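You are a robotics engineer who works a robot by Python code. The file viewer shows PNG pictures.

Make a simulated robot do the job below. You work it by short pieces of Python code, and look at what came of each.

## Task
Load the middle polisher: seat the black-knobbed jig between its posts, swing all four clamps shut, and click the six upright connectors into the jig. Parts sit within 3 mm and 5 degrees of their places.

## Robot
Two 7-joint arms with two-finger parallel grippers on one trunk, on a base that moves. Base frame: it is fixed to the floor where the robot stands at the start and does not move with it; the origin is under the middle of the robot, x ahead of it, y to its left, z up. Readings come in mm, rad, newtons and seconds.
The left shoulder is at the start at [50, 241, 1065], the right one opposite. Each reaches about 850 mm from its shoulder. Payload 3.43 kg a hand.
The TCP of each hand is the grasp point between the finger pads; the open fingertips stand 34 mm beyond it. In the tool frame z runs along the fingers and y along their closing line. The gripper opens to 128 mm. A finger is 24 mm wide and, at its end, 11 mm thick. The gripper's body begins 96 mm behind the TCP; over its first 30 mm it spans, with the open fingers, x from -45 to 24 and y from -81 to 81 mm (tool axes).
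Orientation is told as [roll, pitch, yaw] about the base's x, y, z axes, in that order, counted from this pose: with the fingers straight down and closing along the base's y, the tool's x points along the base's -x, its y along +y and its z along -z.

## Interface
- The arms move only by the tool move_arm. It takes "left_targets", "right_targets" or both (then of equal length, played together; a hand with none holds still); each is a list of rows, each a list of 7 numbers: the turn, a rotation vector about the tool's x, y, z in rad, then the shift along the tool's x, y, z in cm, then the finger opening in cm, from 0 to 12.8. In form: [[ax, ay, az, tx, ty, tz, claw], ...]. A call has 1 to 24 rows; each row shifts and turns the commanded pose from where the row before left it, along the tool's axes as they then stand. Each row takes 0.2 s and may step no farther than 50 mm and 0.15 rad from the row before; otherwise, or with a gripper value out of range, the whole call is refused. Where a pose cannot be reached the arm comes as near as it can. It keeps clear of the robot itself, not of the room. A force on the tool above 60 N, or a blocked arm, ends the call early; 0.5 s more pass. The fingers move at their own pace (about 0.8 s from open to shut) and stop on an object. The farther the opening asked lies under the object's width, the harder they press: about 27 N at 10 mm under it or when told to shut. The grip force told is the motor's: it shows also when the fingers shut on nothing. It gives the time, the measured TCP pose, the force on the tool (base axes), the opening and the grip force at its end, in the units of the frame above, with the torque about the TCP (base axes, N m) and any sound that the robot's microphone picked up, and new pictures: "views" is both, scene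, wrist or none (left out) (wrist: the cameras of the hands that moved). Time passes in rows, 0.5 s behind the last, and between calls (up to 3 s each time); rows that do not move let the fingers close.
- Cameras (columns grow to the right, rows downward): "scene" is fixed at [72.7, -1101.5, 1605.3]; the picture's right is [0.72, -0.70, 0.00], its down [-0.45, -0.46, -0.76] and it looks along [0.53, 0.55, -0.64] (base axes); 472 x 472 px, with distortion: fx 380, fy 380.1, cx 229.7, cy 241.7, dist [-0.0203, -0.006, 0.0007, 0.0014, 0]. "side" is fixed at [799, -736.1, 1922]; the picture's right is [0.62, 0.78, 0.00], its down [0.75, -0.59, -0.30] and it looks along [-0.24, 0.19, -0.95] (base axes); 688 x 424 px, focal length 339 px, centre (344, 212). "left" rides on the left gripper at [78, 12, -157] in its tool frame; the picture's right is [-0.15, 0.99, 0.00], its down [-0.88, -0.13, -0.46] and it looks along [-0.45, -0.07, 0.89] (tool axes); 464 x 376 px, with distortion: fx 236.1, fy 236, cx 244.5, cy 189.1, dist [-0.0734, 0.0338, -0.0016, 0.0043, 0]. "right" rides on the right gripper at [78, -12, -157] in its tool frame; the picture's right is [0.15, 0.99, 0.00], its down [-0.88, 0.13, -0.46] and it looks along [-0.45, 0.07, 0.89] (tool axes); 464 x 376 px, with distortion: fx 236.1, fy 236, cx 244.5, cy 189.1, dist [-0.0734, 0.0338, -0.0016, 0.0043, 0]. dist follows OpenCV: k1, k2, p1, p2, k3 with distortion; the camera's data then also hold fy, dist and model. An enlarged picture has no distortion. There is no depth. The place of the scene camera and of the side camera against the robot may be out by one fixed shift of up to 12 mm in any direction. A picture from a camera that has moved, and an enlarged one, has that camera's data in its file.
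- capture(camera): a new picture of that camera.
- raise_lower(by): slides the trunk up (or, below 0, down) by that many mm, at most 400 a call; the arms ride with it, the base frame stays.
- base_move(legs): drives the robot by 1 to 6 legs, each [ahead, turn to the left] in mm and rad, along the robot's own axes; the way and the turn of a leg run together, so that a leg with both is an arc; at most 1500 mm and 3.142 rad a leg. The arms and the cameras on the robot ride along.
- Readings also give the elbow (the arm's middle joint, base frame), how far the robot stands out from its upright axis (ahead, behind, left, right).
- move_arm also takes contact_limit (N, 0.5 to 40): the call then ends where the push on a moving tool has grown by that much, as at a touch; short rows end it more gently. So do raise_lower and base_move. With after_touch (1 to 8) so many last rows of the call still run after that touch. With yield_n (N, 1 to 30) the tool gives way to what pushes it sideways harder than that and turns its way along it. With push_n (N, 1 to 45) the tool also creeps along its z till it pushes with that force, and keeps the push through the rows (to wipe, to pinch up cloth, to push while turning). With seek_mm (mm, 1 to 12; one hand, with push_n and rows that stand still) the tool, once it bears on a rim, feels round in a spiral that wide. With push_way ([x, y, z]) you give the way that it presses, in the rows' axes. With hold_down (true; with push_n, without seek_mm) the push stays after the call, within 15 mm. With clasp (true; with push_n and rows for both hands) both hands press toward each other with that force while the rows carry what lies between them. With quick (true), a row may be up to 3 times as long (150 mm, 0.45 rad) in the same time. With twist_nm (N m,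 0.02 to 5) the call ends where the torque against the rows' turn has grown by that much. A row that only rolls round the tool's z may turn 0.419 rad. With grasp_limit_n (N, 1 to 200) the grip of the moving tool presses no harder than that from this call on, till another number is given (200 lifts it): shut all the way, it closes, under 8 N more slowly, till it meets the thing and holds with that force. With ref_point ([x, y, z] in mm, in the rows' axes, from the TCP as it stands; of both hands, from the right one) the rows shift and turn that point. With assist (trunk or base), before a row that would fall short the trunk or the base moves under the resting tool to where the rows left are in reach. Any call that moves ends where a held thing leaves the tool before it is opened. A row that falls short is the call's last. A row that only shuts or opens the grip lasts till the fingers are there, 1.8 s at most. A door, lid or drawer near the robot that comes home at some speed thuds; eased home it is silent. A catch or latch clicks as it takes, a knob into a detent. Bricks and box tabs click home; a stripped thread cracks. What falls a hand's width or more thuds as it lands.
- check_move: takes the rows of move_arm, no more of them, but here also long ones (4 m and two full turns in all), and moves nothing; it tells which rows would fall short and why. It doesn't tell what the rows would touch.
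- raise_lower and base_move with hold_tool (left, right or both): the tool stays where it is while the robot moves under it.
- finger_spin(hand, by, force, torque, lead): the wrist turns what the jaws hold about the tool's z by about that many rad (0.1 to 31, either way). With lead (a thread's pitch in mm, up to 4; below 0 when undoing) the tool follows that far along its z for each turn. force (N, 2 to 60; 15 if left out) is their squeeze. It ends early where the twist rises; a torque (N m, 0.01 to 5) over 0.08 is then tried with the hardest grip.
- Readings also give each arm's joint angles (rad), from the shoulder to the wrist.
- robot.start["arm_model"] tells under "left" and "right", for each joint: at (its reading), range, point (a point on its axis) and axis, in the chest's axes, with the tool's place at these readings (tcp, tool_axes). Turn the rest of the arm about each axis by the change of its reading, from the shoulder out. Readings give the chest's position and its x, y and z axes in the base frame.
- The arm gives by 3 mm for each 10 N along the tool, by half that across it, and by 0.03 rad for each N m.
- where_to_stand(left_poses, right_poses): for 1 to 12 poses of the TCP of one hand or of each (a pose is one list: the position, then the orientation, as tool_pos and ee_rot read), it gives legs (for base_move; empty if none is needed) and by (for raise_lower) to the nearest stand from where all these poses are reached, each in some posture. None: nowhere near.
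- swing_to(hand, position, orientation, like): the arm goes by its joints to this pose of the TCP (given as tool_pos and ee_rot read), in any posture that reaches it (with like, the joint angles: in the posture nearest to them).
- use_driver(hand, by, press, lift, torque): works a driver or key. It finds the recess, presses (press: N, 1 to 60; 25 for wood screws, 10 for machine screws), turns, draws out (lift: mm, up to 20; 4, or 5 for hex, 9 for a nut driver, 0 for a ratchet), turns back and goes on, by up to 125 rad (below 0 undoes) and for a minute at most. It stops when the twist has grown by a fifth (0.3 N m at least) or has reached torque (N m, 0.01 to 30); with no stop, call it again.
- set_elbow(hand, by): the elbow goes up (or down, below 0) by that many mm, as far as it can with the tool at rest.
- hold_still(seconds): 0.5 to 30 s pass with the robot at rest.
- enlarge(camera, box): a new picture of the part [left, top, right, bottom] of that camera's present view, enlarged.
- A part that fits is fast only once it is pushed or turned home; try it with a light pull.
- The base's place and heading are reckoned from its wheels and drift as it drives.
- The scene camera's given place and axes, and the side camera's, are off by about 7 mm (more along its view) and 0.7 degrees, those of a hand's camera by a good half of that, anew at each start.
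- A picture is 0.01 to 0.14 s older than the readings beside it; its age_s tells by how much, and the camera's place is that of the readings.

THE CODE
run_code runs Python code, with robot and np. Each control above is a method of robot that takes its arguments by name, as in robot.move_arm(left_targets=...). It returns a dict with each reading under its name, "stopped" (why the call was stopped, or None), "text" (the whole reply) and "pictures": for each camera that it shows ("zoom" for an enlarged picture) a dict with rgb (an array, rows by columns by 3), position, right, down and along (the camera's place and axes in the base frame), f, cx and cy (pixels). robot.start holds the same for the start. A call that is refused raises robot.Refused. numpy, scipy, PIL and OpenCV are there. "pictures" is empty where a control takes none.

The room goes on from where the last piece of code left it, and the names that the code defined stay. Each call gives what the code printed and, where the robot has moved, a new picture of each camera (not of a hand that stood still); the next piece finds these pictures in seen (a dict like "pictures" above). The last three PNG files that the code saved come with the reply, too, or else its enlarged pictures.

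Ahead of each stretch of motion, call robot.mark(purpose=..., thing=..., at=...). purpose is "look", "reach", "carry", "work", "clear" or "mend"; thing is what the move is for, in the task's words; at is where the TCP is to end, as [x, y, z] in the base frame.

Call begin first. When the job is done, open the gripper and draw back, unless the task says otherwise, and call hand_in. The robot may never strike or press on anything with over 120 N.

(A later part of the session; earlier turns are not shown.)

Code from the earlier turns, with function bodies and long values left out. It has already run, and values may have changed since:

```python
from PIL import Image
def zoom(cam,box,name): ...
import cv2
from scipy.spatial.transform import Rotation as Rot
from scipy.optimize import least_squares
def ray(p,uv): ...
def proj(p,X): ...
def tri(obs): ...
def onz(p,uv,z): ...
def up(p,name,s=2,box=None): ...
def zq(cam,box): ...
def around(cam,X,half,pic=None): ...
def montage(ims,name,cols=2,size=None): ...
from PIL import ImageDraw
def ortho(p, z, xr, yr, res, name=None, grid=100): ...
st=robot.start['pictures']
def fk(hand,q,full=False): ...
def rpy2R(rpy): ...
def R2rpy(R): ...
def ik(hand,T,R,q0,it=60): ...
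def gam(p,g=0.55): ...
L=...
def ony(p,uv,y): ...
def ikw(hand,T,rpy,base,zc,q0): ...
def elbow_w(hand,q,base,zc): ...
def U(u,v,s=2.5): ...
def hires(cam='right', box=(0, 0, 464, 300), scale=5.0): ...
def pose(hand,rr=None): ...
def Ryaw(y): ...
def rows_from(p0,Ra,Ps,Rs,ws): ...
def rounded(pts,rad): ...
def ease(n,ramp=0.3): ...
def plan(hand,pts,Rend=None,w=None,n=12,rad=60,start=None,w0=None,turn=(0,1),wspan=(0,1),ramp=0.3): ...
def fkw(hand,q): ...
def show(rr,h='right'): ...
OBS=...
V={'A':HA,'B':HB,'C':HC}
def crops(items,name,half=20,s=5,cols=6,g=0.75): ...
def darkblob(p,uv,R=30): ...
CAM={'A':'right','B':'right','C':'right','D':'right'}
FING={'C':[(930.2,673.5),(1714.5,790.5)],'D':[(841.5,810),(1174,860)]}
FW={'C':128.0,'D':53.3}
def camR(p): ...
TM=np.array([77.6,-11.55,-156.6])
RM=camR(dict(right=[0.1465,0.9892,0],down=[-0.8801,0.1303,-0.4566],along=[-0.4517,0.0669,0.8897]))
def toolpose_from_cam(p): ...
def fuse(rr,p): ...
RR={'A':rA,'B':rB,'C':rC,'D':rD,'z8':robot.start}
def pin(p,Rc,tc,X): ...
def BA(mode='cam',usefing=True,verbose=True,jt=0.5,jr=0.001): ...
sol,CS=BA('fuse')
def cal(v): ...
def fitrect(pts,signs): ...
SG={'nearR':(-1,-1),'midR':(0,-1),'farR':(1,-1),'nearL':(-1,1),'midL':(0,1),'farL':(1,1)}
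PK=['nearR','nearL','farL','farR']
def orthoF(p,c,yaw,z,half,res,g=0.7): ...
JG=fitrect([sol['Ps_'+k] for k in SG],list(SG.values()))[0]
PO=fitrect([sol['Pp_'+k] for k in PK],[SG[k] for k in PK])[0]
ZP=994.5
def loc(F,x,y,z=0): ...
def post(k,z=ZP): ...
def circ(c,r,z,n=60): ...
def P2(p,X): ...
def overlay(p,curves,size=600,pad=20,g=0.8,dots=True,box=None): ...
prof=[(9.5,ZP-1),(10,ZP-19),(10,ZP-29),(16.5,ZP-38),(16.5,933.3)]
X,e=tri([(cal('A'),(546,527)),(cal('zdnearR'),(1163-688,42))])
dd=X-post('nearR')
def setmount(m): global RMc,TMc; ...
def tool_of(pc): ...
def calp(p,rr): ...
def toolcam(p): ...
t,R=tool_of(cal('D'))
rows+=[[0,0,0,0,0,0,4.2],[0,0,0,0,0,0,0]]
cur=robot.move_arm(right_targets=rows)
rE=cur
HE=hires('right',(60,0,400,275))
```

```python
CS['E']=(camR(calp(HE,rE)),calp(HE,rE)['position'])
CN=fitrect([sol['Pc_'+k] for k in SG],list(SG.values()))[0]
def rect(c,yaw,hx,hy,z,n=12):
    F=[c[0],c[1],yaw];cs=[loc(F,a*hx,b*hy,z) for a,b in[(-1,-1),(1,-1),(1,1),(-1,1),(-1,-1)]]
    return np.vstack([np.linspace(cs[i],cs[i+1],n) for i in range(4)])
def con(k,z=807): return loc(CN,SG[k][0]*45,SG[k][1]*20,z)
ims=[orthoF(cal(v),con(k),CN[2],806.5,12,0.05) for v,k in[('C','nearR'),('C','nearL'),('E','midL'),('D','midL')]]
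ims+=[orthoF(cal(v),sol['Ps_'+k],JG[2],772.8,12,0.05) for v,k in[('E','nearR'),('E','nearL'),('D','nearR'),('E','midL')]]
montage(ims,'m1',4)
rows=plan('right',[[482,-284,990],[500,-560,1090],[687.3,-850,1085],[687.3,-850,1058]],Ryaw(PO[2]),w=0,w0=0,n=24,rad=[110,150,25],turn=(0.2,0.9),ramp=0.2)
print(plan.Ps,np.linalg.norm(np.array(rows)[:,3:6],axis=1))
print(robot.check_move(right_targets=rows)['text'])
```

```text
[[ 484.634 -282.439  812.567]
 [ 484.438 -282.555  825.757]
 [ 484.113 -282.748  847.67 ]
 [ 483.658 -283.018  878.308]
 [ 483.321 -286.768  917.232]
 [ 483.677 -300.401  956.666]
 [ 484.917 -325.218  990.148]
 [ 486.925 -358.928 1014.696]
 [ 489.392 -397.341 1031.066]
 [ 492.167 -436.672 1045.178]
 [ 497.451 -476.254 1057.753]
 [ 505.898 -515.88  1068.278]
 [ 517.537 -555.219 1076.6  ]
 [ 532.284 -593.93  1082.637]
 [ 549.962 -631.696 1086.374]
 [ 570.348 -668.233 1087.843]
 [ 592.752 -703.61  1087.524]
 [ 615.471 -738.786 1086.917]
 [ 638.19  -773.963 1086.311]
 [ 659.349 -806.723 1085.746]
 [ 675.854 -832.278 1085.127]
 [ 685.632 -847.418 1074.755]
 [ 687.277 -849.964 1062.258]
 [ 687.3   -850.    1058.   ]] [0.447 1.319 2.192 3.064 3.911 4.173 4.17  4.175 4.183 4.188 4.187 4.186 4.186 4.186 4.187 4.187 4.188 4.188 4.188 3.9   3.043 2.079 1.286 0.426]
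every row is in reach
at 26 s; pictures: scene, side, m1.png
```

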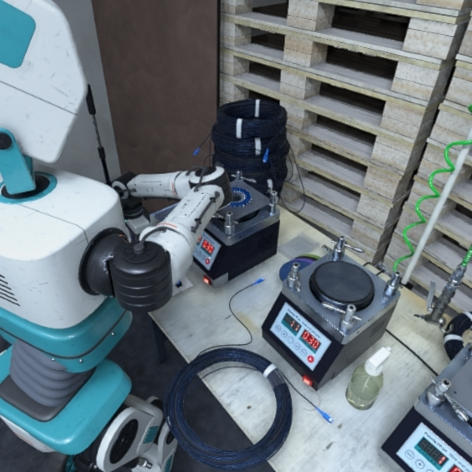

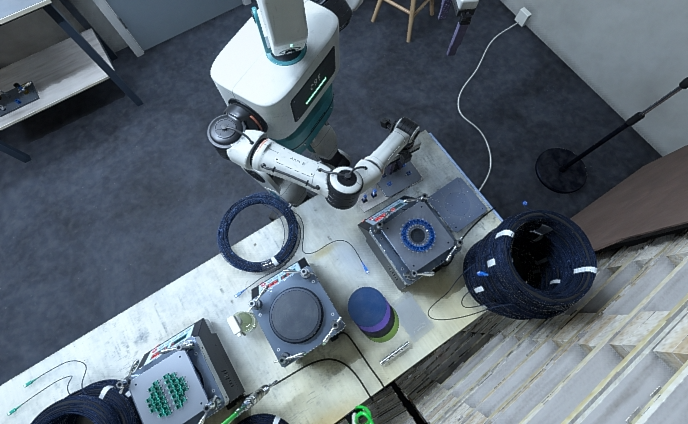

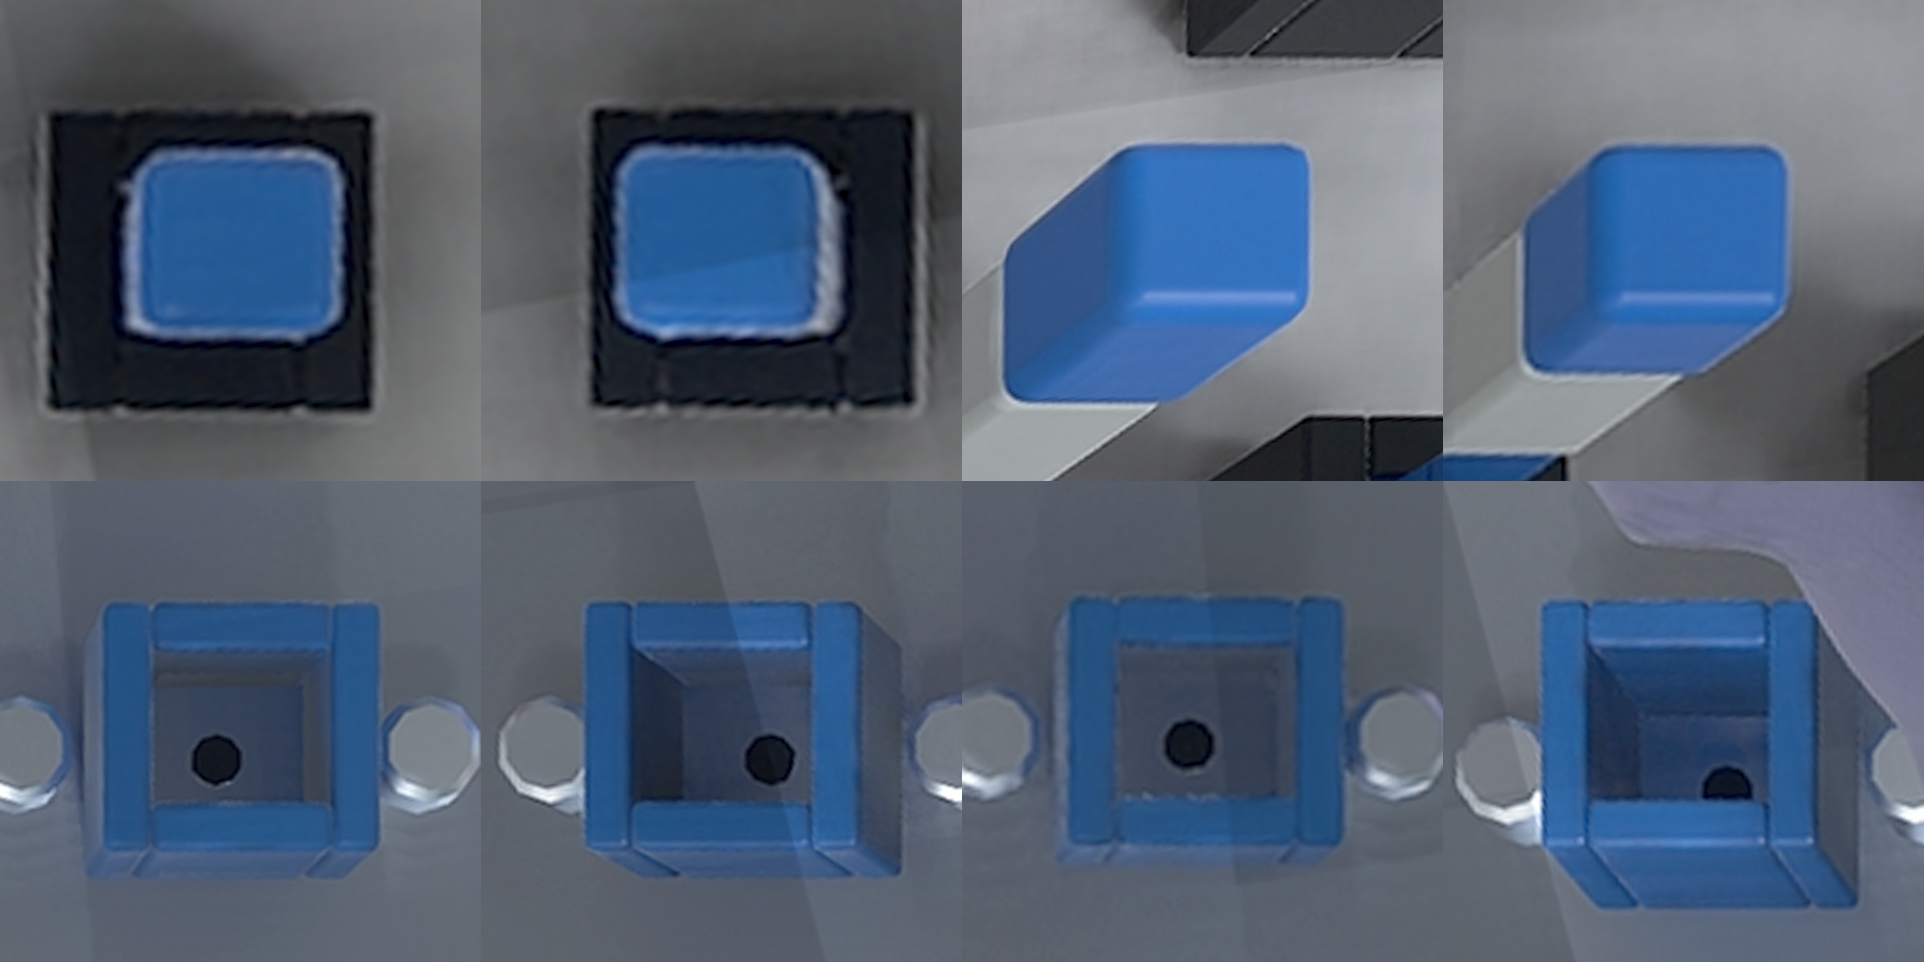

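```python
HE2=hires('right',(0,60,150,240))
robot.mark(purpose="carry",thing="black-knobbed jig",at=[687.3,-850,1009])
cur=robot.move_arm(right_targets=rows);show(cur);rF=cur
HF=hires('right',(90,0,420,275));V['F']=HF;CAM['F']='right';RR['F']=rF
Image.fromarray(HF['rgb']).save('HF.png')
```

```text
t 31.5 stopped: None
   right_tool_pos [688.1, -848.6, 1060.3]
   right_ee_rot [0.004, 0.001, -0.113]
   right_contact_force [-0.5, -0.1, -14.0]
   right_moment [0.02, 0.02, 0.0]
   right_gripper_width 27.5
   right_finger_force 26.7
   right_joint angles [1.836, 1.396, -1.456, 1.543, -1.532, 1.948, -2.527]
   right_elbow [435.8, -963.8, 1187.1]
   right joints allow a turn about the tool's z of [5.411, -0.349]
   chest position [137.5, -493.6, 1164.0]
at 31 s; pictures: scene, right, side, HF.png
```

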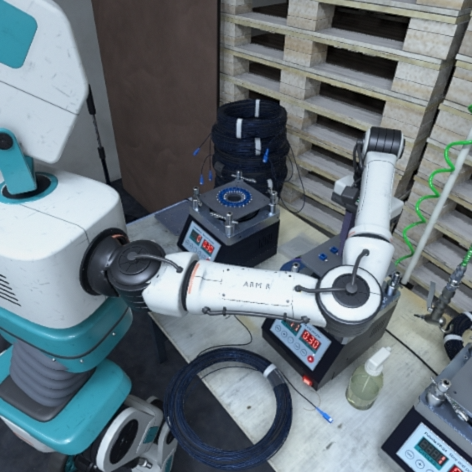

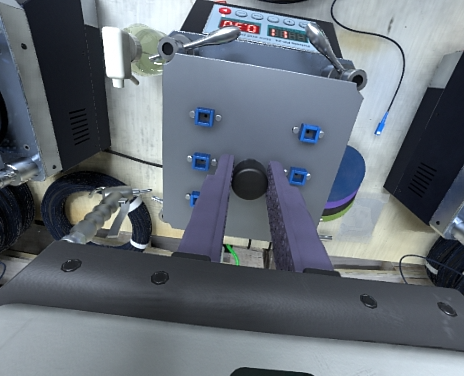

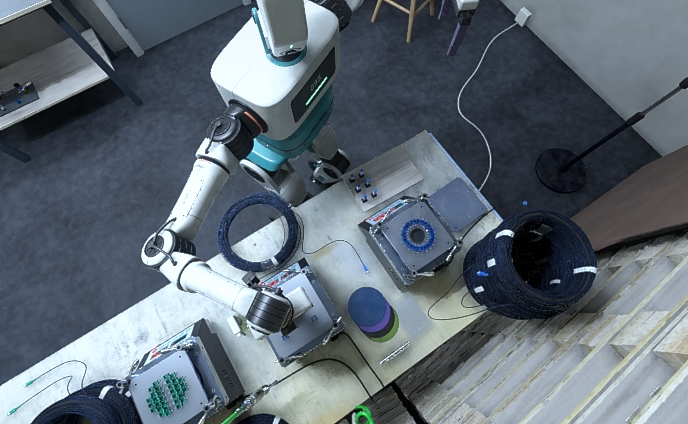

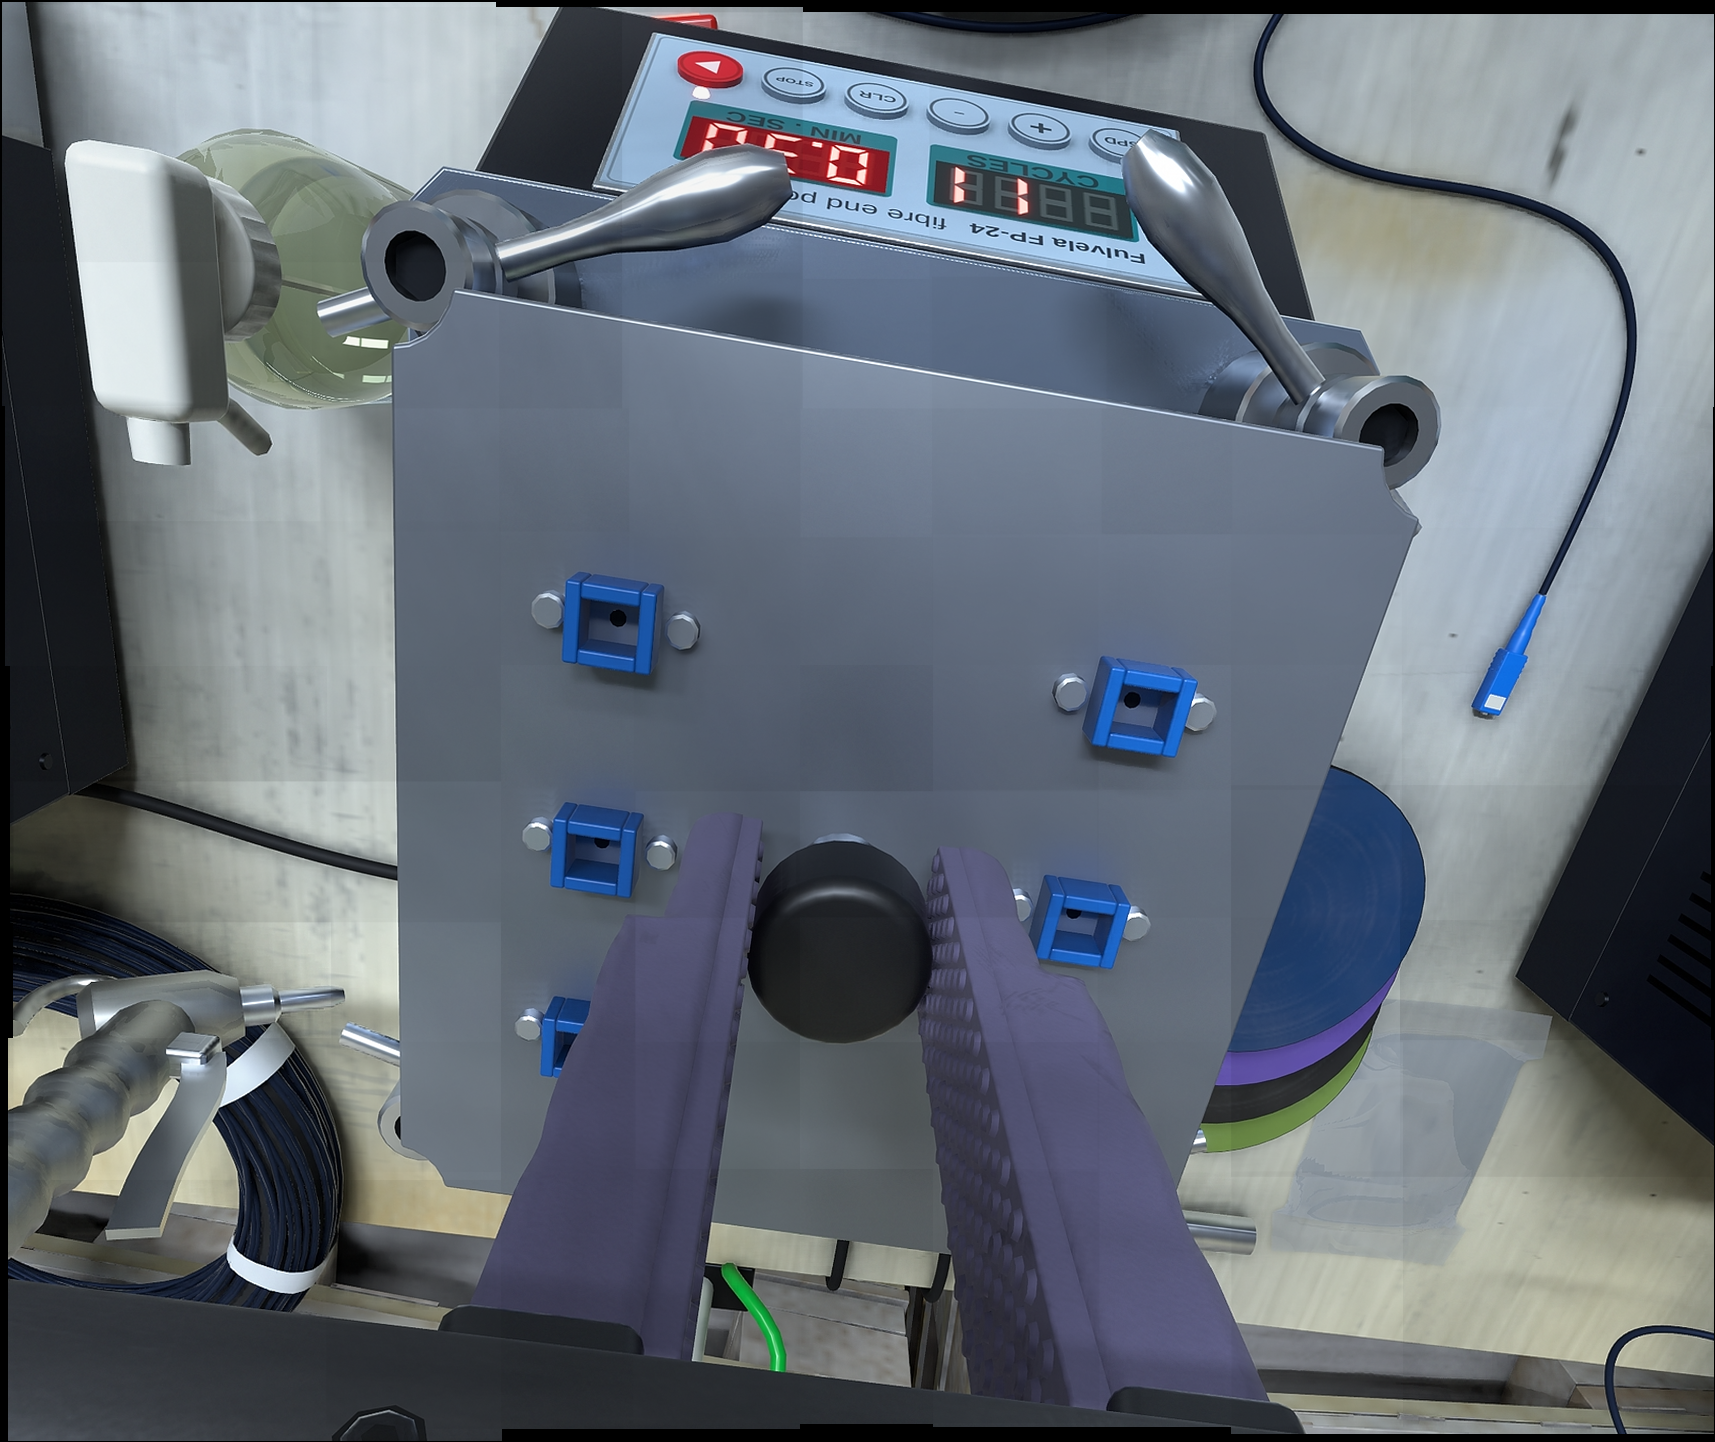

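```python
from scipy.ndimage import map_coordinates
from scipy.spatial import ConvexHull
def chan(p,kind):
    key='_'+kind
    if key not in p:
        f=p['rgb'].astype(np.float32)
        g={'gray':lambda:np.log(f.mean(2)+10),'blue':lambda:(f[...,2]-f[...,0])/(f[...,2]+f[...,0]+15)}[kind]()
        p[key]=cv2.GaussianBlur(g,(0,0),0.8)
    return p[key]
def edge_search(img,uv,nrm,rng_,sign):
    # sign>0: value grows along the normal; 0: either
    ts=np.arange(-rng_-1,rng_+1.01,0.25)
    P_=uv[:,None,:]+ts[None,:,None]*nrm[:,None,:]
    val=map_coordinates(img,[P_[...,1],P_[...,0]],order=1,mode='nearest')
    gr=(val[:,8:]-val[:,:-8]);tt=ts[4:-4]
    gr=np.abs(gr) if sign==0 else gr*sign
    i=gr.argmax(1);st_=gr[np.arange(len(i)),i]
    w=np.clip(gr-0.7*st_[:,None],0,None)*(np.abs(tt[None]-tt[i][:,None])<2)
    t=(w*tt).sum(1)/(w.sum(1)+1e-9)
    return uv+t[:,None]*nrm,st_
def fit_circle(pc,c0,r,z,rng_=8,mask=None):
    x=np.array([c0[0],c0[1],r],float)
    for it in range(3):
        uv=P2(pc,circ(x,x[2],z,73)[:-1]);tg=np.roll(uv,-1,0)-np.roll(uv,1,0);n=np.c_[tg[:,1],-tg[:,0]];n/=np.linalg.norm(n,axis=1)[:,None]
        n*=np.sign(((uv-uv.mean(0))*n).sum(1))[:,None]
        e,s_=edge_search(chan(pc,'gray'),uv,n,rng_ if it==0 else 3,1);ok=s_>0.25*np.percentile(s_,80)
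        if mask is not None: ok&=mask(e)
        f=lambda y:((P2(pc,circ(y,y[2],z,73)[:-1])-e)*n).sum(1)[ok]
        s=least_squares(f,x,loss='cauchy',f_scale=0.5);x=s.x
    return x,P2(pc,[x[0],x[1],z])[0],np.median(np.abs(s.fun))
pF=calp(HF,rF)
for k,m in(('nearR',None),('nearL',lambda e:(e[:,1]<438)|(e[:,0]>1388))):
    x,uv,e=fit_circle(pF,post(k),4.6,ZP,12,m);print(k,x,post(k),uv,e);OBS['p_'+k]['F']=tuple(uv)
for k in PK:
    for v in list(OBS['p_'+k]):
        if v=='F': continue
        x,uv,e=fit_circle(cal(v),post(k),4.6,ZP,4);print(k,v,x,uv-OBS['p_'+k][v],round(e,2));OBS['p_'+k][v]=tuple(uv)
OBS['plus']['F']=(1040,127.5);OBS['plug']['F']=(1494,701.5);OBS['board3']['E']=(1611,444);OBS['board2']['E']=(82,1110)
OBS['c_nearL']['E']=(141,536);OBS['c_midL']['E']=(199,881);OBS['c_farL']['E']=(243,1148)
for k,uv in dict(s_nearR=(766,631),s_nearL=(1299,713),s_midR=(751,861),s_midL=(1239,929)).items(): OBS[k]['E']=uv
JF={'nearR':(610,628),'nearL':(1143,713),'midR':(594,857),'midL':(1082,928)}
crops([(k+v,V[v],o[v]) for k,o in OBS.items() for v in'EF' if v in o]+[(k,HF,uv) for k,uv in JF.items()],'m1',half=55,s=3,cols=6)
crops([('f',HE,uv) for uv in[(921,823),(1097,849)]]+[('j',HF,uv) for uv in[(455,290),(393,347),(1383,448),(1418,522),(401,1145),(445,1186)]],'m2',half=25,s=5,cols=4,g=0.6)
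```

```text
nearR [ 597.295 -918.194    4.704] [ 597.061 -919.104  994.5  ] [414.955 265.985] 0.08874087047525611
nearL [ 615.477 -760.937    4.718] [ 615.369 -761.933  994.5  ] [1388.243  435.158] 0.08494959942526253
nearR A [ 597.304 -918.943    4.69 ] [-0.048  0.872] 0.06
nearR B [ 597.291 -919.144    4.668] [0.138 0.317] 0.03
nearR zsnearR [ 597.19  -919.119    4.648] [1.466 0.917] 0.06
nearR zdnearR [ 597.104 -919.12     4.6  ] [0.525 0.138] 0.08
nearL A [ 615.481 -761.887    4.686] [-0.02  0.45] 0.04
nearL B [ 615.447 -761.988    4.686] [-0.069  0.311] 0.05
nearL zsnearL [ 615.238 -761.91     4.652] [-1.464 -0.264] 0.07
nearL zdnearL [ 615.316 -761.839    4.586] [0.342 0.238] 0.1
farL A [ 777.451 -780.68     4.644] [0.115 0.095] 0.05
farL B [ 777.593 -780.719    4.666] [0.023 0.071] 0.06
farL zsfarL [ 777.549 -780.497    4.626] [-1.14 -0.12] 0.07
farL zdfarL [ 777.55  -780.698    4.581] [0.094 0.053] 0.14
farR zsfarR [ 759.547 -937.885    4.641] [ 0.43  -2.149] 0.06
farR zdfarR [ 759.371 -937.961    4.623] [0.259 0.043] 0.06
at 31 s; pictures: m1.png, m2.png
```

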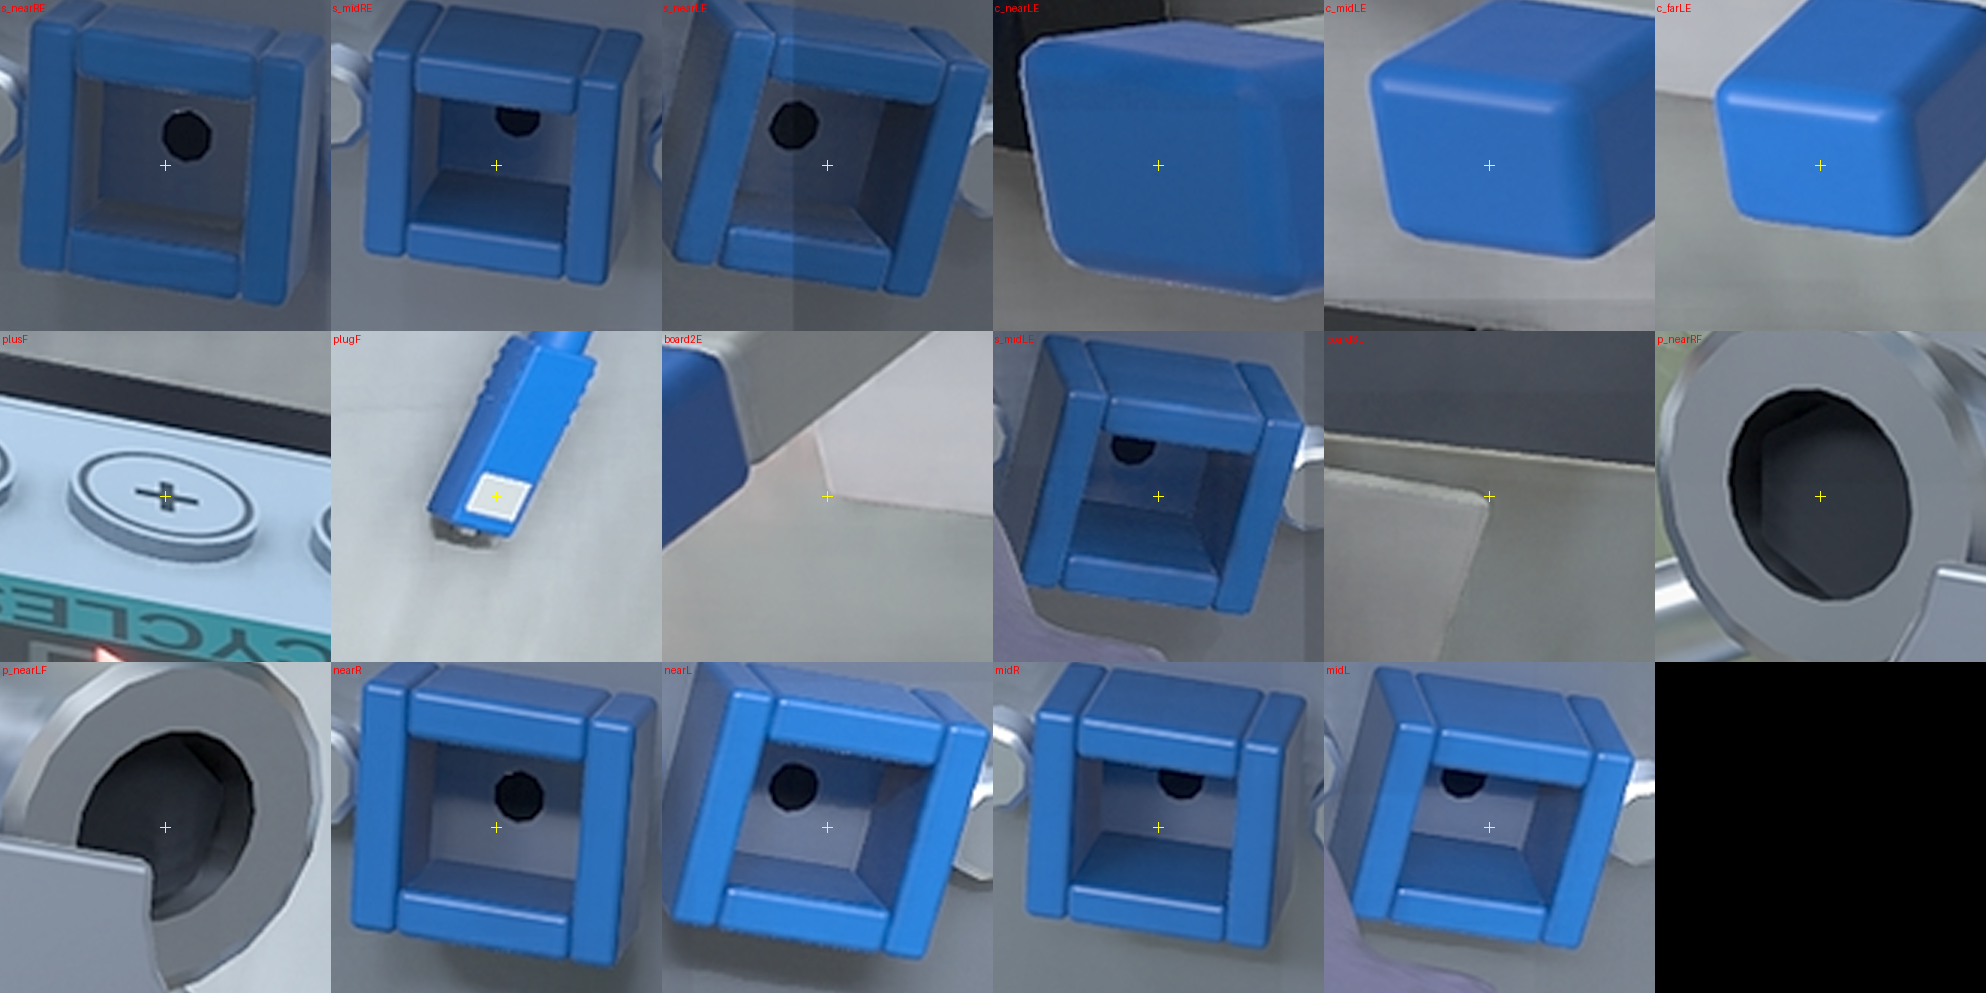

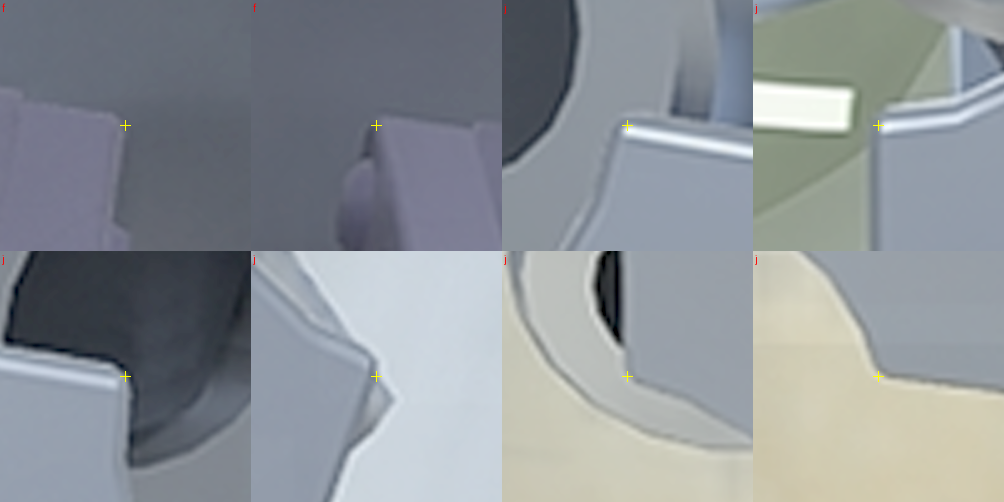

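```python
ZS=8.5
def box_edges(pc,R,t,c,hx,hy,z0,z1,step=1.0,trim=1.0):
    B=np.array([[c[0]+a*hx,c[1]+b*hy,z] for a in(-1,1) for b in(-1,1) for z in(z0,z1)])
    uv=P2(pc,B@R.T+t);h=ConvexHull(uv).vertices;cen=uv.mean(0);pts=[];ns=[]
    for i,j in zip(h,np.roll(h,-1)):
        Ln=np.linalg.norm(B[i]-B[j]);d=uv[j]-uv[i]
        if np.linalg.norm(d)<8 or abs(B[i][2]-B[j][2])>1e-6: continue
        n=np.array([d[1],-d[0]])/np.linalg.norm(d);n*=np.sign(n@(uv[i]-cen))
        for s in np.arange(trim,Ln-trim+1e-6,step): pts.append(B[i]+(B[j]-B[i])*s/Ln);ns.append(n)
    return np.array(pts),np.array(ns)
def fit_jig(pc,R,t,keys=None,dof=(0,1,2,3,4,5),rngs=(12,5,3),draw=None):
    keys=keys or list(SG);H_,W_=pc['rgb'].shape[:2];dof=list(dof);bias=0
    for rg in rngs:
        E=[box_edges(pc,R,t,(SG[k][0]*38,SG[k][1]*42),6.2,6.9,-ZS,-0.1) for k in keys]
        M=np.vstack([e[0] for e in E]);N=np.vstack([e[1] for e in E])
        uv=P2(pc,M@R.T+t);e,s_=edge_search(chan(pc,'blue'),uv,N,rg,-1)
        out=map_coordinates(chan(pc,'blue'),(e+5*N).T[::-1],order=1,mode='nearest')
        ok=(s_>0.08)&(out<0.35)&(uv[:,0]>15)&(uv[:,1]>15)&(uv[:,0]<W_-15)&(uv[:,1]<H_-15)
        def app(y):
            x=np.zeros(6);x[dof]=y[:-1];return Rot.from_rotvec(x[3:]/100).as_matrix()@R,t+x[:3]
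        def f(y):
            R_,t_=app(y);return ((P2(pc,M@R_.T+t_)-e)*N).sum(1)[ok]+y[-1]
        s=least_squares(f,np.zeros(len(dof)+1),loss='cauchy',f_scale=1.0 if rg>4 else 0.6);R,t=app(s.x)
    print('jigfit n',ok.sum(),'med',round(float(np.median(np.abs(s.fun))),2),'bias',round(s.x[-1],2),'t',t,'rot',Rot.from_matrix(R).as_euler('xyz').round(4).tolist())
    if draw: overlay(pc,[(M@R.T+t)[ok]],1000).save(draw+'.png')
    return R,t
Rz=lambda a:Rot.from_euler('z',a).as_matrix()
for v in 'ABCDE':
    R_,t_=fit_jig(cal(v),Rz(JG[2]),np.array([JG[0],JG[1],772.8]),keys=[k for k in SG if v in OBS['s_'+k]],dof=(0,1,2,5))
    for k in SG:
        if v in OBS['s_'+k]: OBS['s_'+k][v]=tuple(P2(cal(v),R_@[SG[k][0]*38,SG[k][1]*42,0]+t_)[0])
FING['E']=[(921,821.5),(1097,847)];FW['E']=27.7
OBS['c_midL']['E']=(195,880);OBS['c_farL']['E']=(240,1147)
sol,CS=BA('fuse',verbose=False);setmount(sol['right'])
print({k:v for k,v in sol.items() if k[0]=='j'})
PO=fitrect([sol['Pp_'+k] for k in PK],[SG[k] for k in PK])[0];ZP=np.mean([sol['Pp_'+k][2] for k in PK]);print(PO,ZP)
tF,RF=tool_of(cal('F'));print('tool',tF,R2rpy(RF))
RJ,tJ=fit_jig(cal('F'),Rz(-0.113),tF+[0,0,-35.5],keys=['nearR','nearL','midR','midL','farR'],draw='m1')
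pc=cal('F')
for uv in [(453.5,288),(392,344),(1384,446.5),(1419,520),(401,1145.3),(445,1186.3)]:
    o,d=ray(pc,uv);o=RJ.T@(o-tJ);d=RJ.T@d;print(o+d*(-ZS-0.5-o[2])/d[2])
```

```text
jigfit n 230 med 0.23 bias -0.41 t [ 484.682 -282.657  773.404] rot [0.0, 0.0, -0.154]
jigfit n 230 med 0.24 bias -0.32 t [ 484.406 -282.975  773.915] rot [0.0, 0.0, -0.1529]
jigfit n 275 med 0.31 bias -0.25 t [ 484.82  -282.663  772.528] rot [0.0, 0.0, -0.1529]
jigfit n 212 med 0.2 bias -0.24 t [ 484.611 -282.79   773.584] rot [0.0, 0.0, -0.154]
jigfit n 144 med 0.11 bias -0.29 t [ 484.371 -282.534  773.32 ] rot [0.0, 0.0, -0.153]
fuse cost 32.048469950698156
   right [-2.214 -1.657  7.433  1.379 -9.764 -7.999] +- [0.2 0.9 1.2 1.5 1.  1.1]
   drift [-8.694 -9.194 -7.045] +- [1.3 1.7 3. ]
   fing [-0.408  0.73  -0.406] +- [0.8 0.2 1. ]
   Pknob [ 485.238 -282.676  797.708] +- [1.  0.6 1.7]
   Pp_nearR [ 597.963 -918.604  994.171] +- [0.9 0.4 1.3]
   Pp_farL [ 778.065 -780.245  994.155] +- [1.  0.5 1.3]
[('fingC', array([0.1, 0.2])), ('fingC', array([ 0.2, -0.6])), ('fingD', array([0.3, 0.1])), ('fingD', array([-0.3, -0.6])), ('fingE', array([-0.4,  0.2])), ('fingE', array([0. , 0.6]))]
{'jA': array([-0.227, -0.082, -0.151,  0.514, -0.391, -0.273]), 'jB': array([ 0.146,  0.042,  0.505, -0.286, -1.071,  0.088]), 'jC': array([ 0.198,  0.243, -0.122, -0.357,  0.922, -0.054]), 'jD': array([ 0.026, -0.414, -0.192,  0.661, -0.183,  0.074]), 'jz8': array([ 0.167,  0.26 , -0.162, -0.745,  0.608,  0.247]), 'jz9': array([-0.232, -0.088, -0.07 ,  0.186, -0.561,  0.034]), 'jA2': array([ 0.195,  0.059, -0.002, -0.135,  0.446,  0.023]), 'jE': array([-0.14 ,  0.09 ,  0.21 , -0.062,  0.223,  0.244]), 'jF': array([-0.274, -0.069,  0.047,  0.204, -0.438, -0.257])}
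[ 688.037 -849.455   -0.115   81.573   79.076] 994.1653729182008
tool [ 688.467 -848.496 1059.248] [ 0.002  0.002 -0.113]
jigfit n 174 med 0.12 bias -0.18 t [ 688.9   -848.413 1023.461] rot [0.0118, 0.0067, -0.1135]
[-79.812 -68.552  -9.   ]
[-71.407 -77.365  -9.   ]
[-79.958  68.611  -9.   ]
[-71.053  77.529  -9.   ]
[ 71.127 -77.495  -9.   ]
[ 79.896 -68.656  -9.   ]
at 31 s; pictures: m1.png
```

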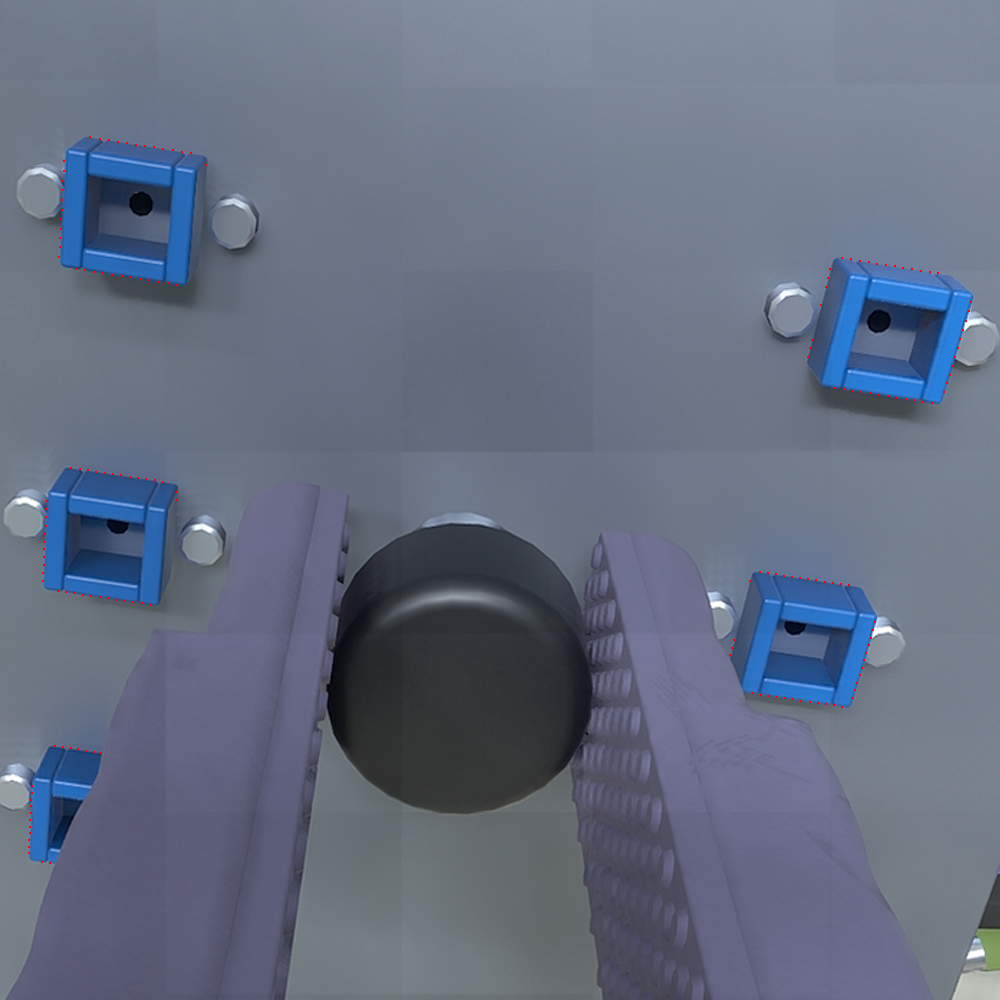

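```python
Rn=Rot.from_euler('xyz',[-0.007,-0.004,-0.0015]).as_matrix()@RF
# keep the plate's centre on the posts' centre
off=RF.T@(tJ+RJ@[0,0,-12]-tF)
def tcp_for(z): return np.array([PO[0],PO[1],z])-Rn@off
zp=(tF+RF@off)[2]
Ps=[tcp_for(zp-d) for d in [3,8,13,18,23,28,33,38,42,45,47.5,49.5,51,52.5,54,55.5]]
rows=rows_from(tF,RF,Ps,[Rn]*len(Ps),[0]*len(Ps))
cur=robot.move_arm(right_targets=rows,contact_limit=10);show(cur);rG=cur
HG=hires('right',(140,10,385,260));V['G']=HG;RR['G']=rG
Image.fromarray(HG['rgb']).save('HG.png')
pG=calp(HG,rG)
RJ,tJ=fit_jig(pG,Rz(-0.115),tool_of(pG)[0]+[0,0,-35.7],keys=['nearR','nearL','midR','midL','farR'])
for k in('nearR','nearL','farR'): print(k,fit_circle(pG,post(k),4.7,ZP,12)[0],post(k))
```

```text
t 35.0 stopped: stopped in row 15 (right hand): the force on the tool changed by as much as was asked; the commanded pose now lies on the row's line, as far along as the tool got
   right_tool_pos [688.5, -848.4, 1012.2]
   right_ee_rot [-0.005, -0.003, -0.114]
   right_contact_force [0.0, -1.0, -9.3]
   right_moment [-0.04, 0.01, -0.05]
   right_gripper_width 27.0
   right_finger_force 27.1
   right_joint angles [1.737, 1.447, -1.491, 1.604, -1.548, 1.815, -2.524]
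   right_elbow [420.3, -972.4, 1176.3]
   right joints allow a turn about the tool's z of [5.411, -0.349]
   chest position [137.1, -493.5, 1163.9]
   stopped in row 15 (right hand) the force on the tool changed by as much as was asked; the commanded pose now lies on the row's line, as far along as the tool got
jigfit n 179 med 0.15 bias -0.24 t [ 688.677 -849.116  976.156] rot [-0.0015, 0.0017, -0.1149]
nearR [ 598.223 -917.717    4.725] [ 597.944 -918.667  994.5  ]
nearL [ 616.13  -759.101    5.787] [ 616.058 -761.556  994.5  ]
farR [ 760.812 -936.489    4.715] [ 760.016 -937.353  994.5  ]
at 35 s; pictures: scene, right, side, HG.png
```

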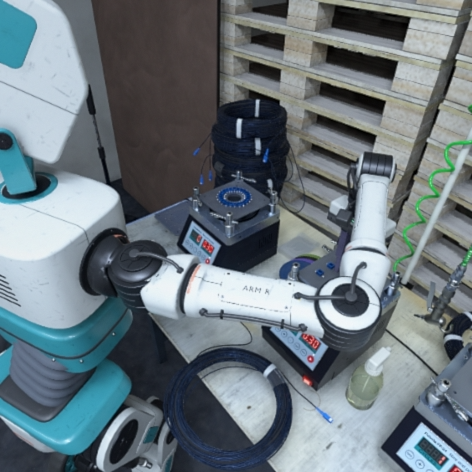

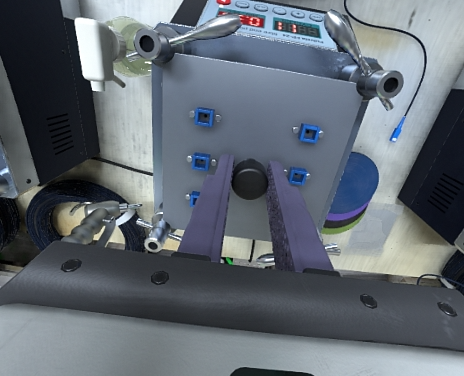

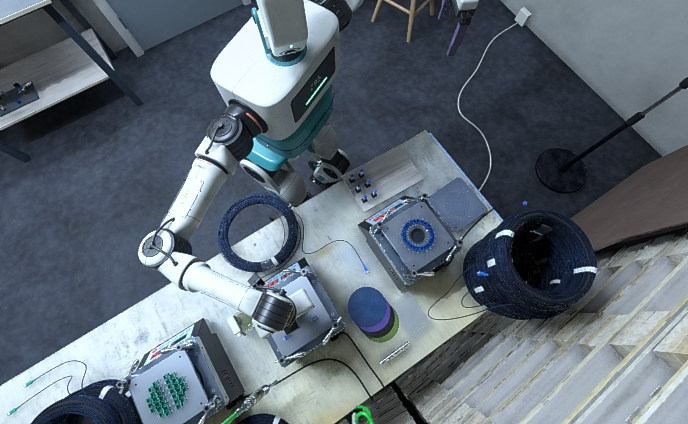

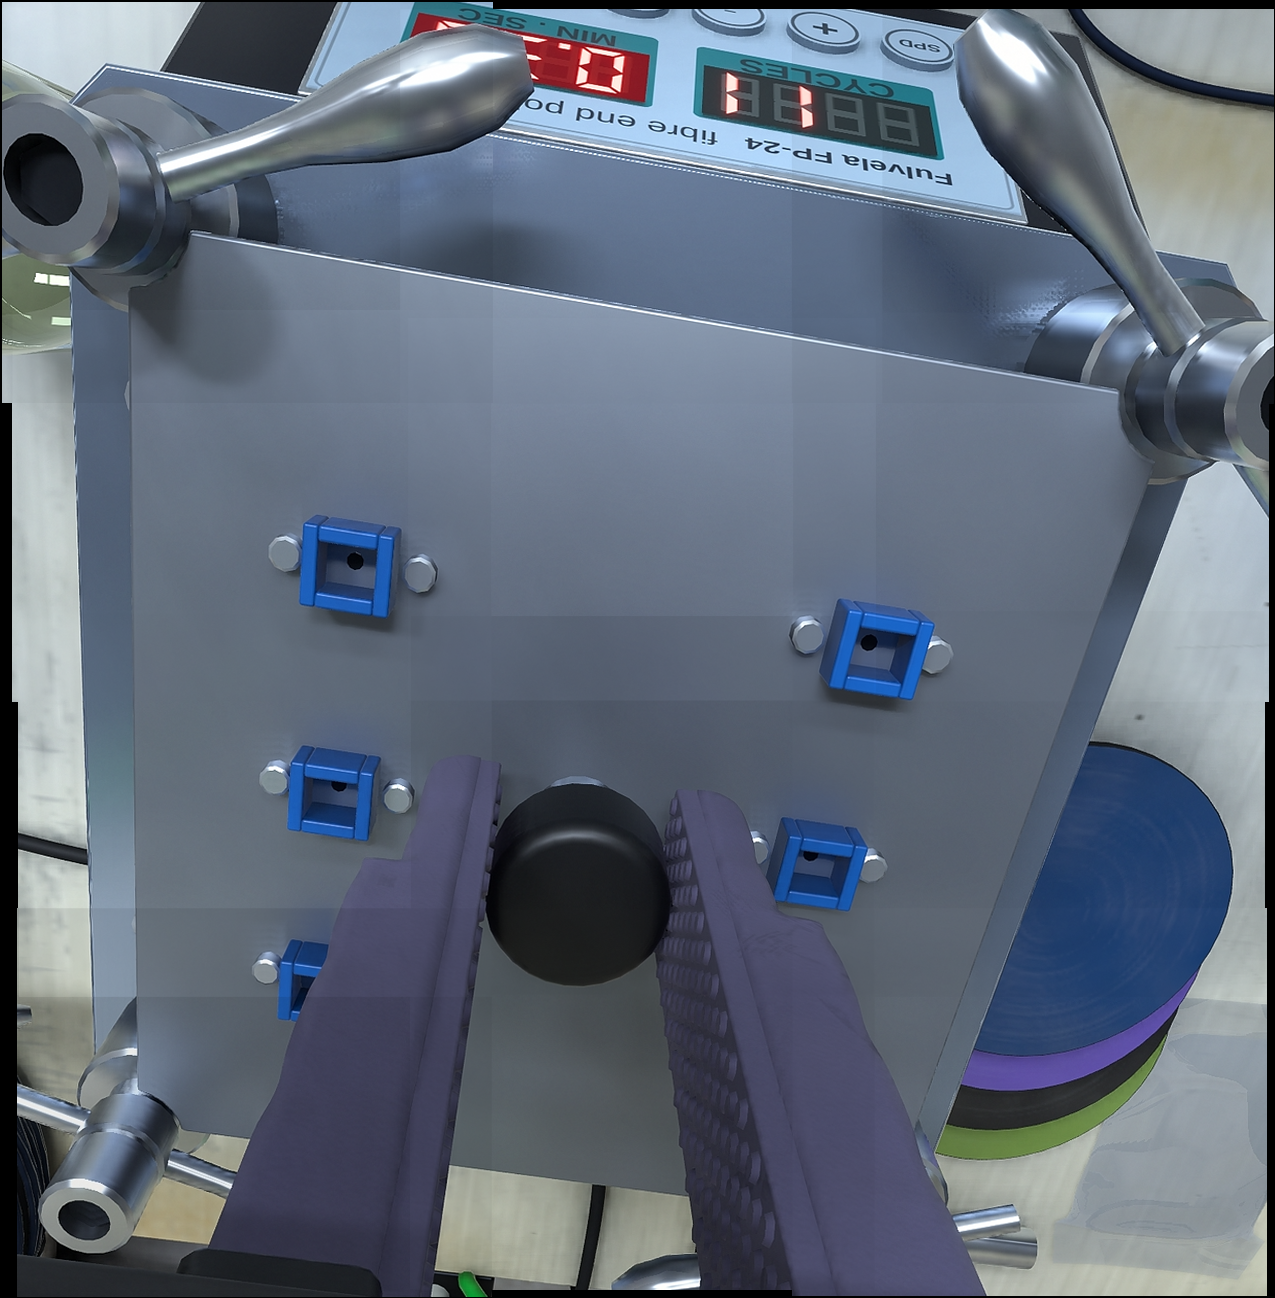

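```python
ANG={'nearL':-126.4,'nearR':113.6,'farR':73.2,'farL':-67.6}
PROF=np.array([(-25,2.7),(-10,2.7),(10,2.7),(20,3.0),(30,4.3),(40,6.4),(48,7.2),(55,5.9),(60,3.0)])
def lever(k,ang,prof=PROF):
    a=np.radians(ang)+PO[2];d=np.array([np.cos(a),np.sin(a),0.018]);n=np.array([-np.sin(a),np.cos(a),0]);t=np.linspace(0,2*np.pi,30)
    return [post(k,970.5)+d*s+r_*(np.outer(np.cos(t),n)+np.outer(np.sin(t),[0,0,1])) for s,r_ in prof]
def calfix(p,cam):
    R,t=CS['z1' if cam=='scene' else 'z3'];q=dict(p);q.update(position=t,right=R[:,0],down=R[:,1],along=R[:,2]);return q
def aroundc(cam,X,half):
    return calfix(around(cam,X,half,calfix(st[cam],cam)),cam)
montage([overlay(p,lever(k,ANG[k])+[circ(post(k),14.5,959)]) for p,k in[(pG,'nearR'),(cal('F'),'nearL'),(cal('zsfarR'),'farR'),(cal('A'),'farL'),(cal('zdfarL'),'farL'),(cal('zsnearL'),'nearL')]],'m1',3)
montage([aroundc('side',post('farL',970),28),aroundc('side',post('farR',970),28),aroundc('scene',post('nearL',970),22),aroundc('scene',post('farR',970),22)],'m2')
print(tool_of(pG)[0])
```

```text
[ 688.098 -848.831 1011.991]
at 35 s; pictures: m1.png, m2.png
```

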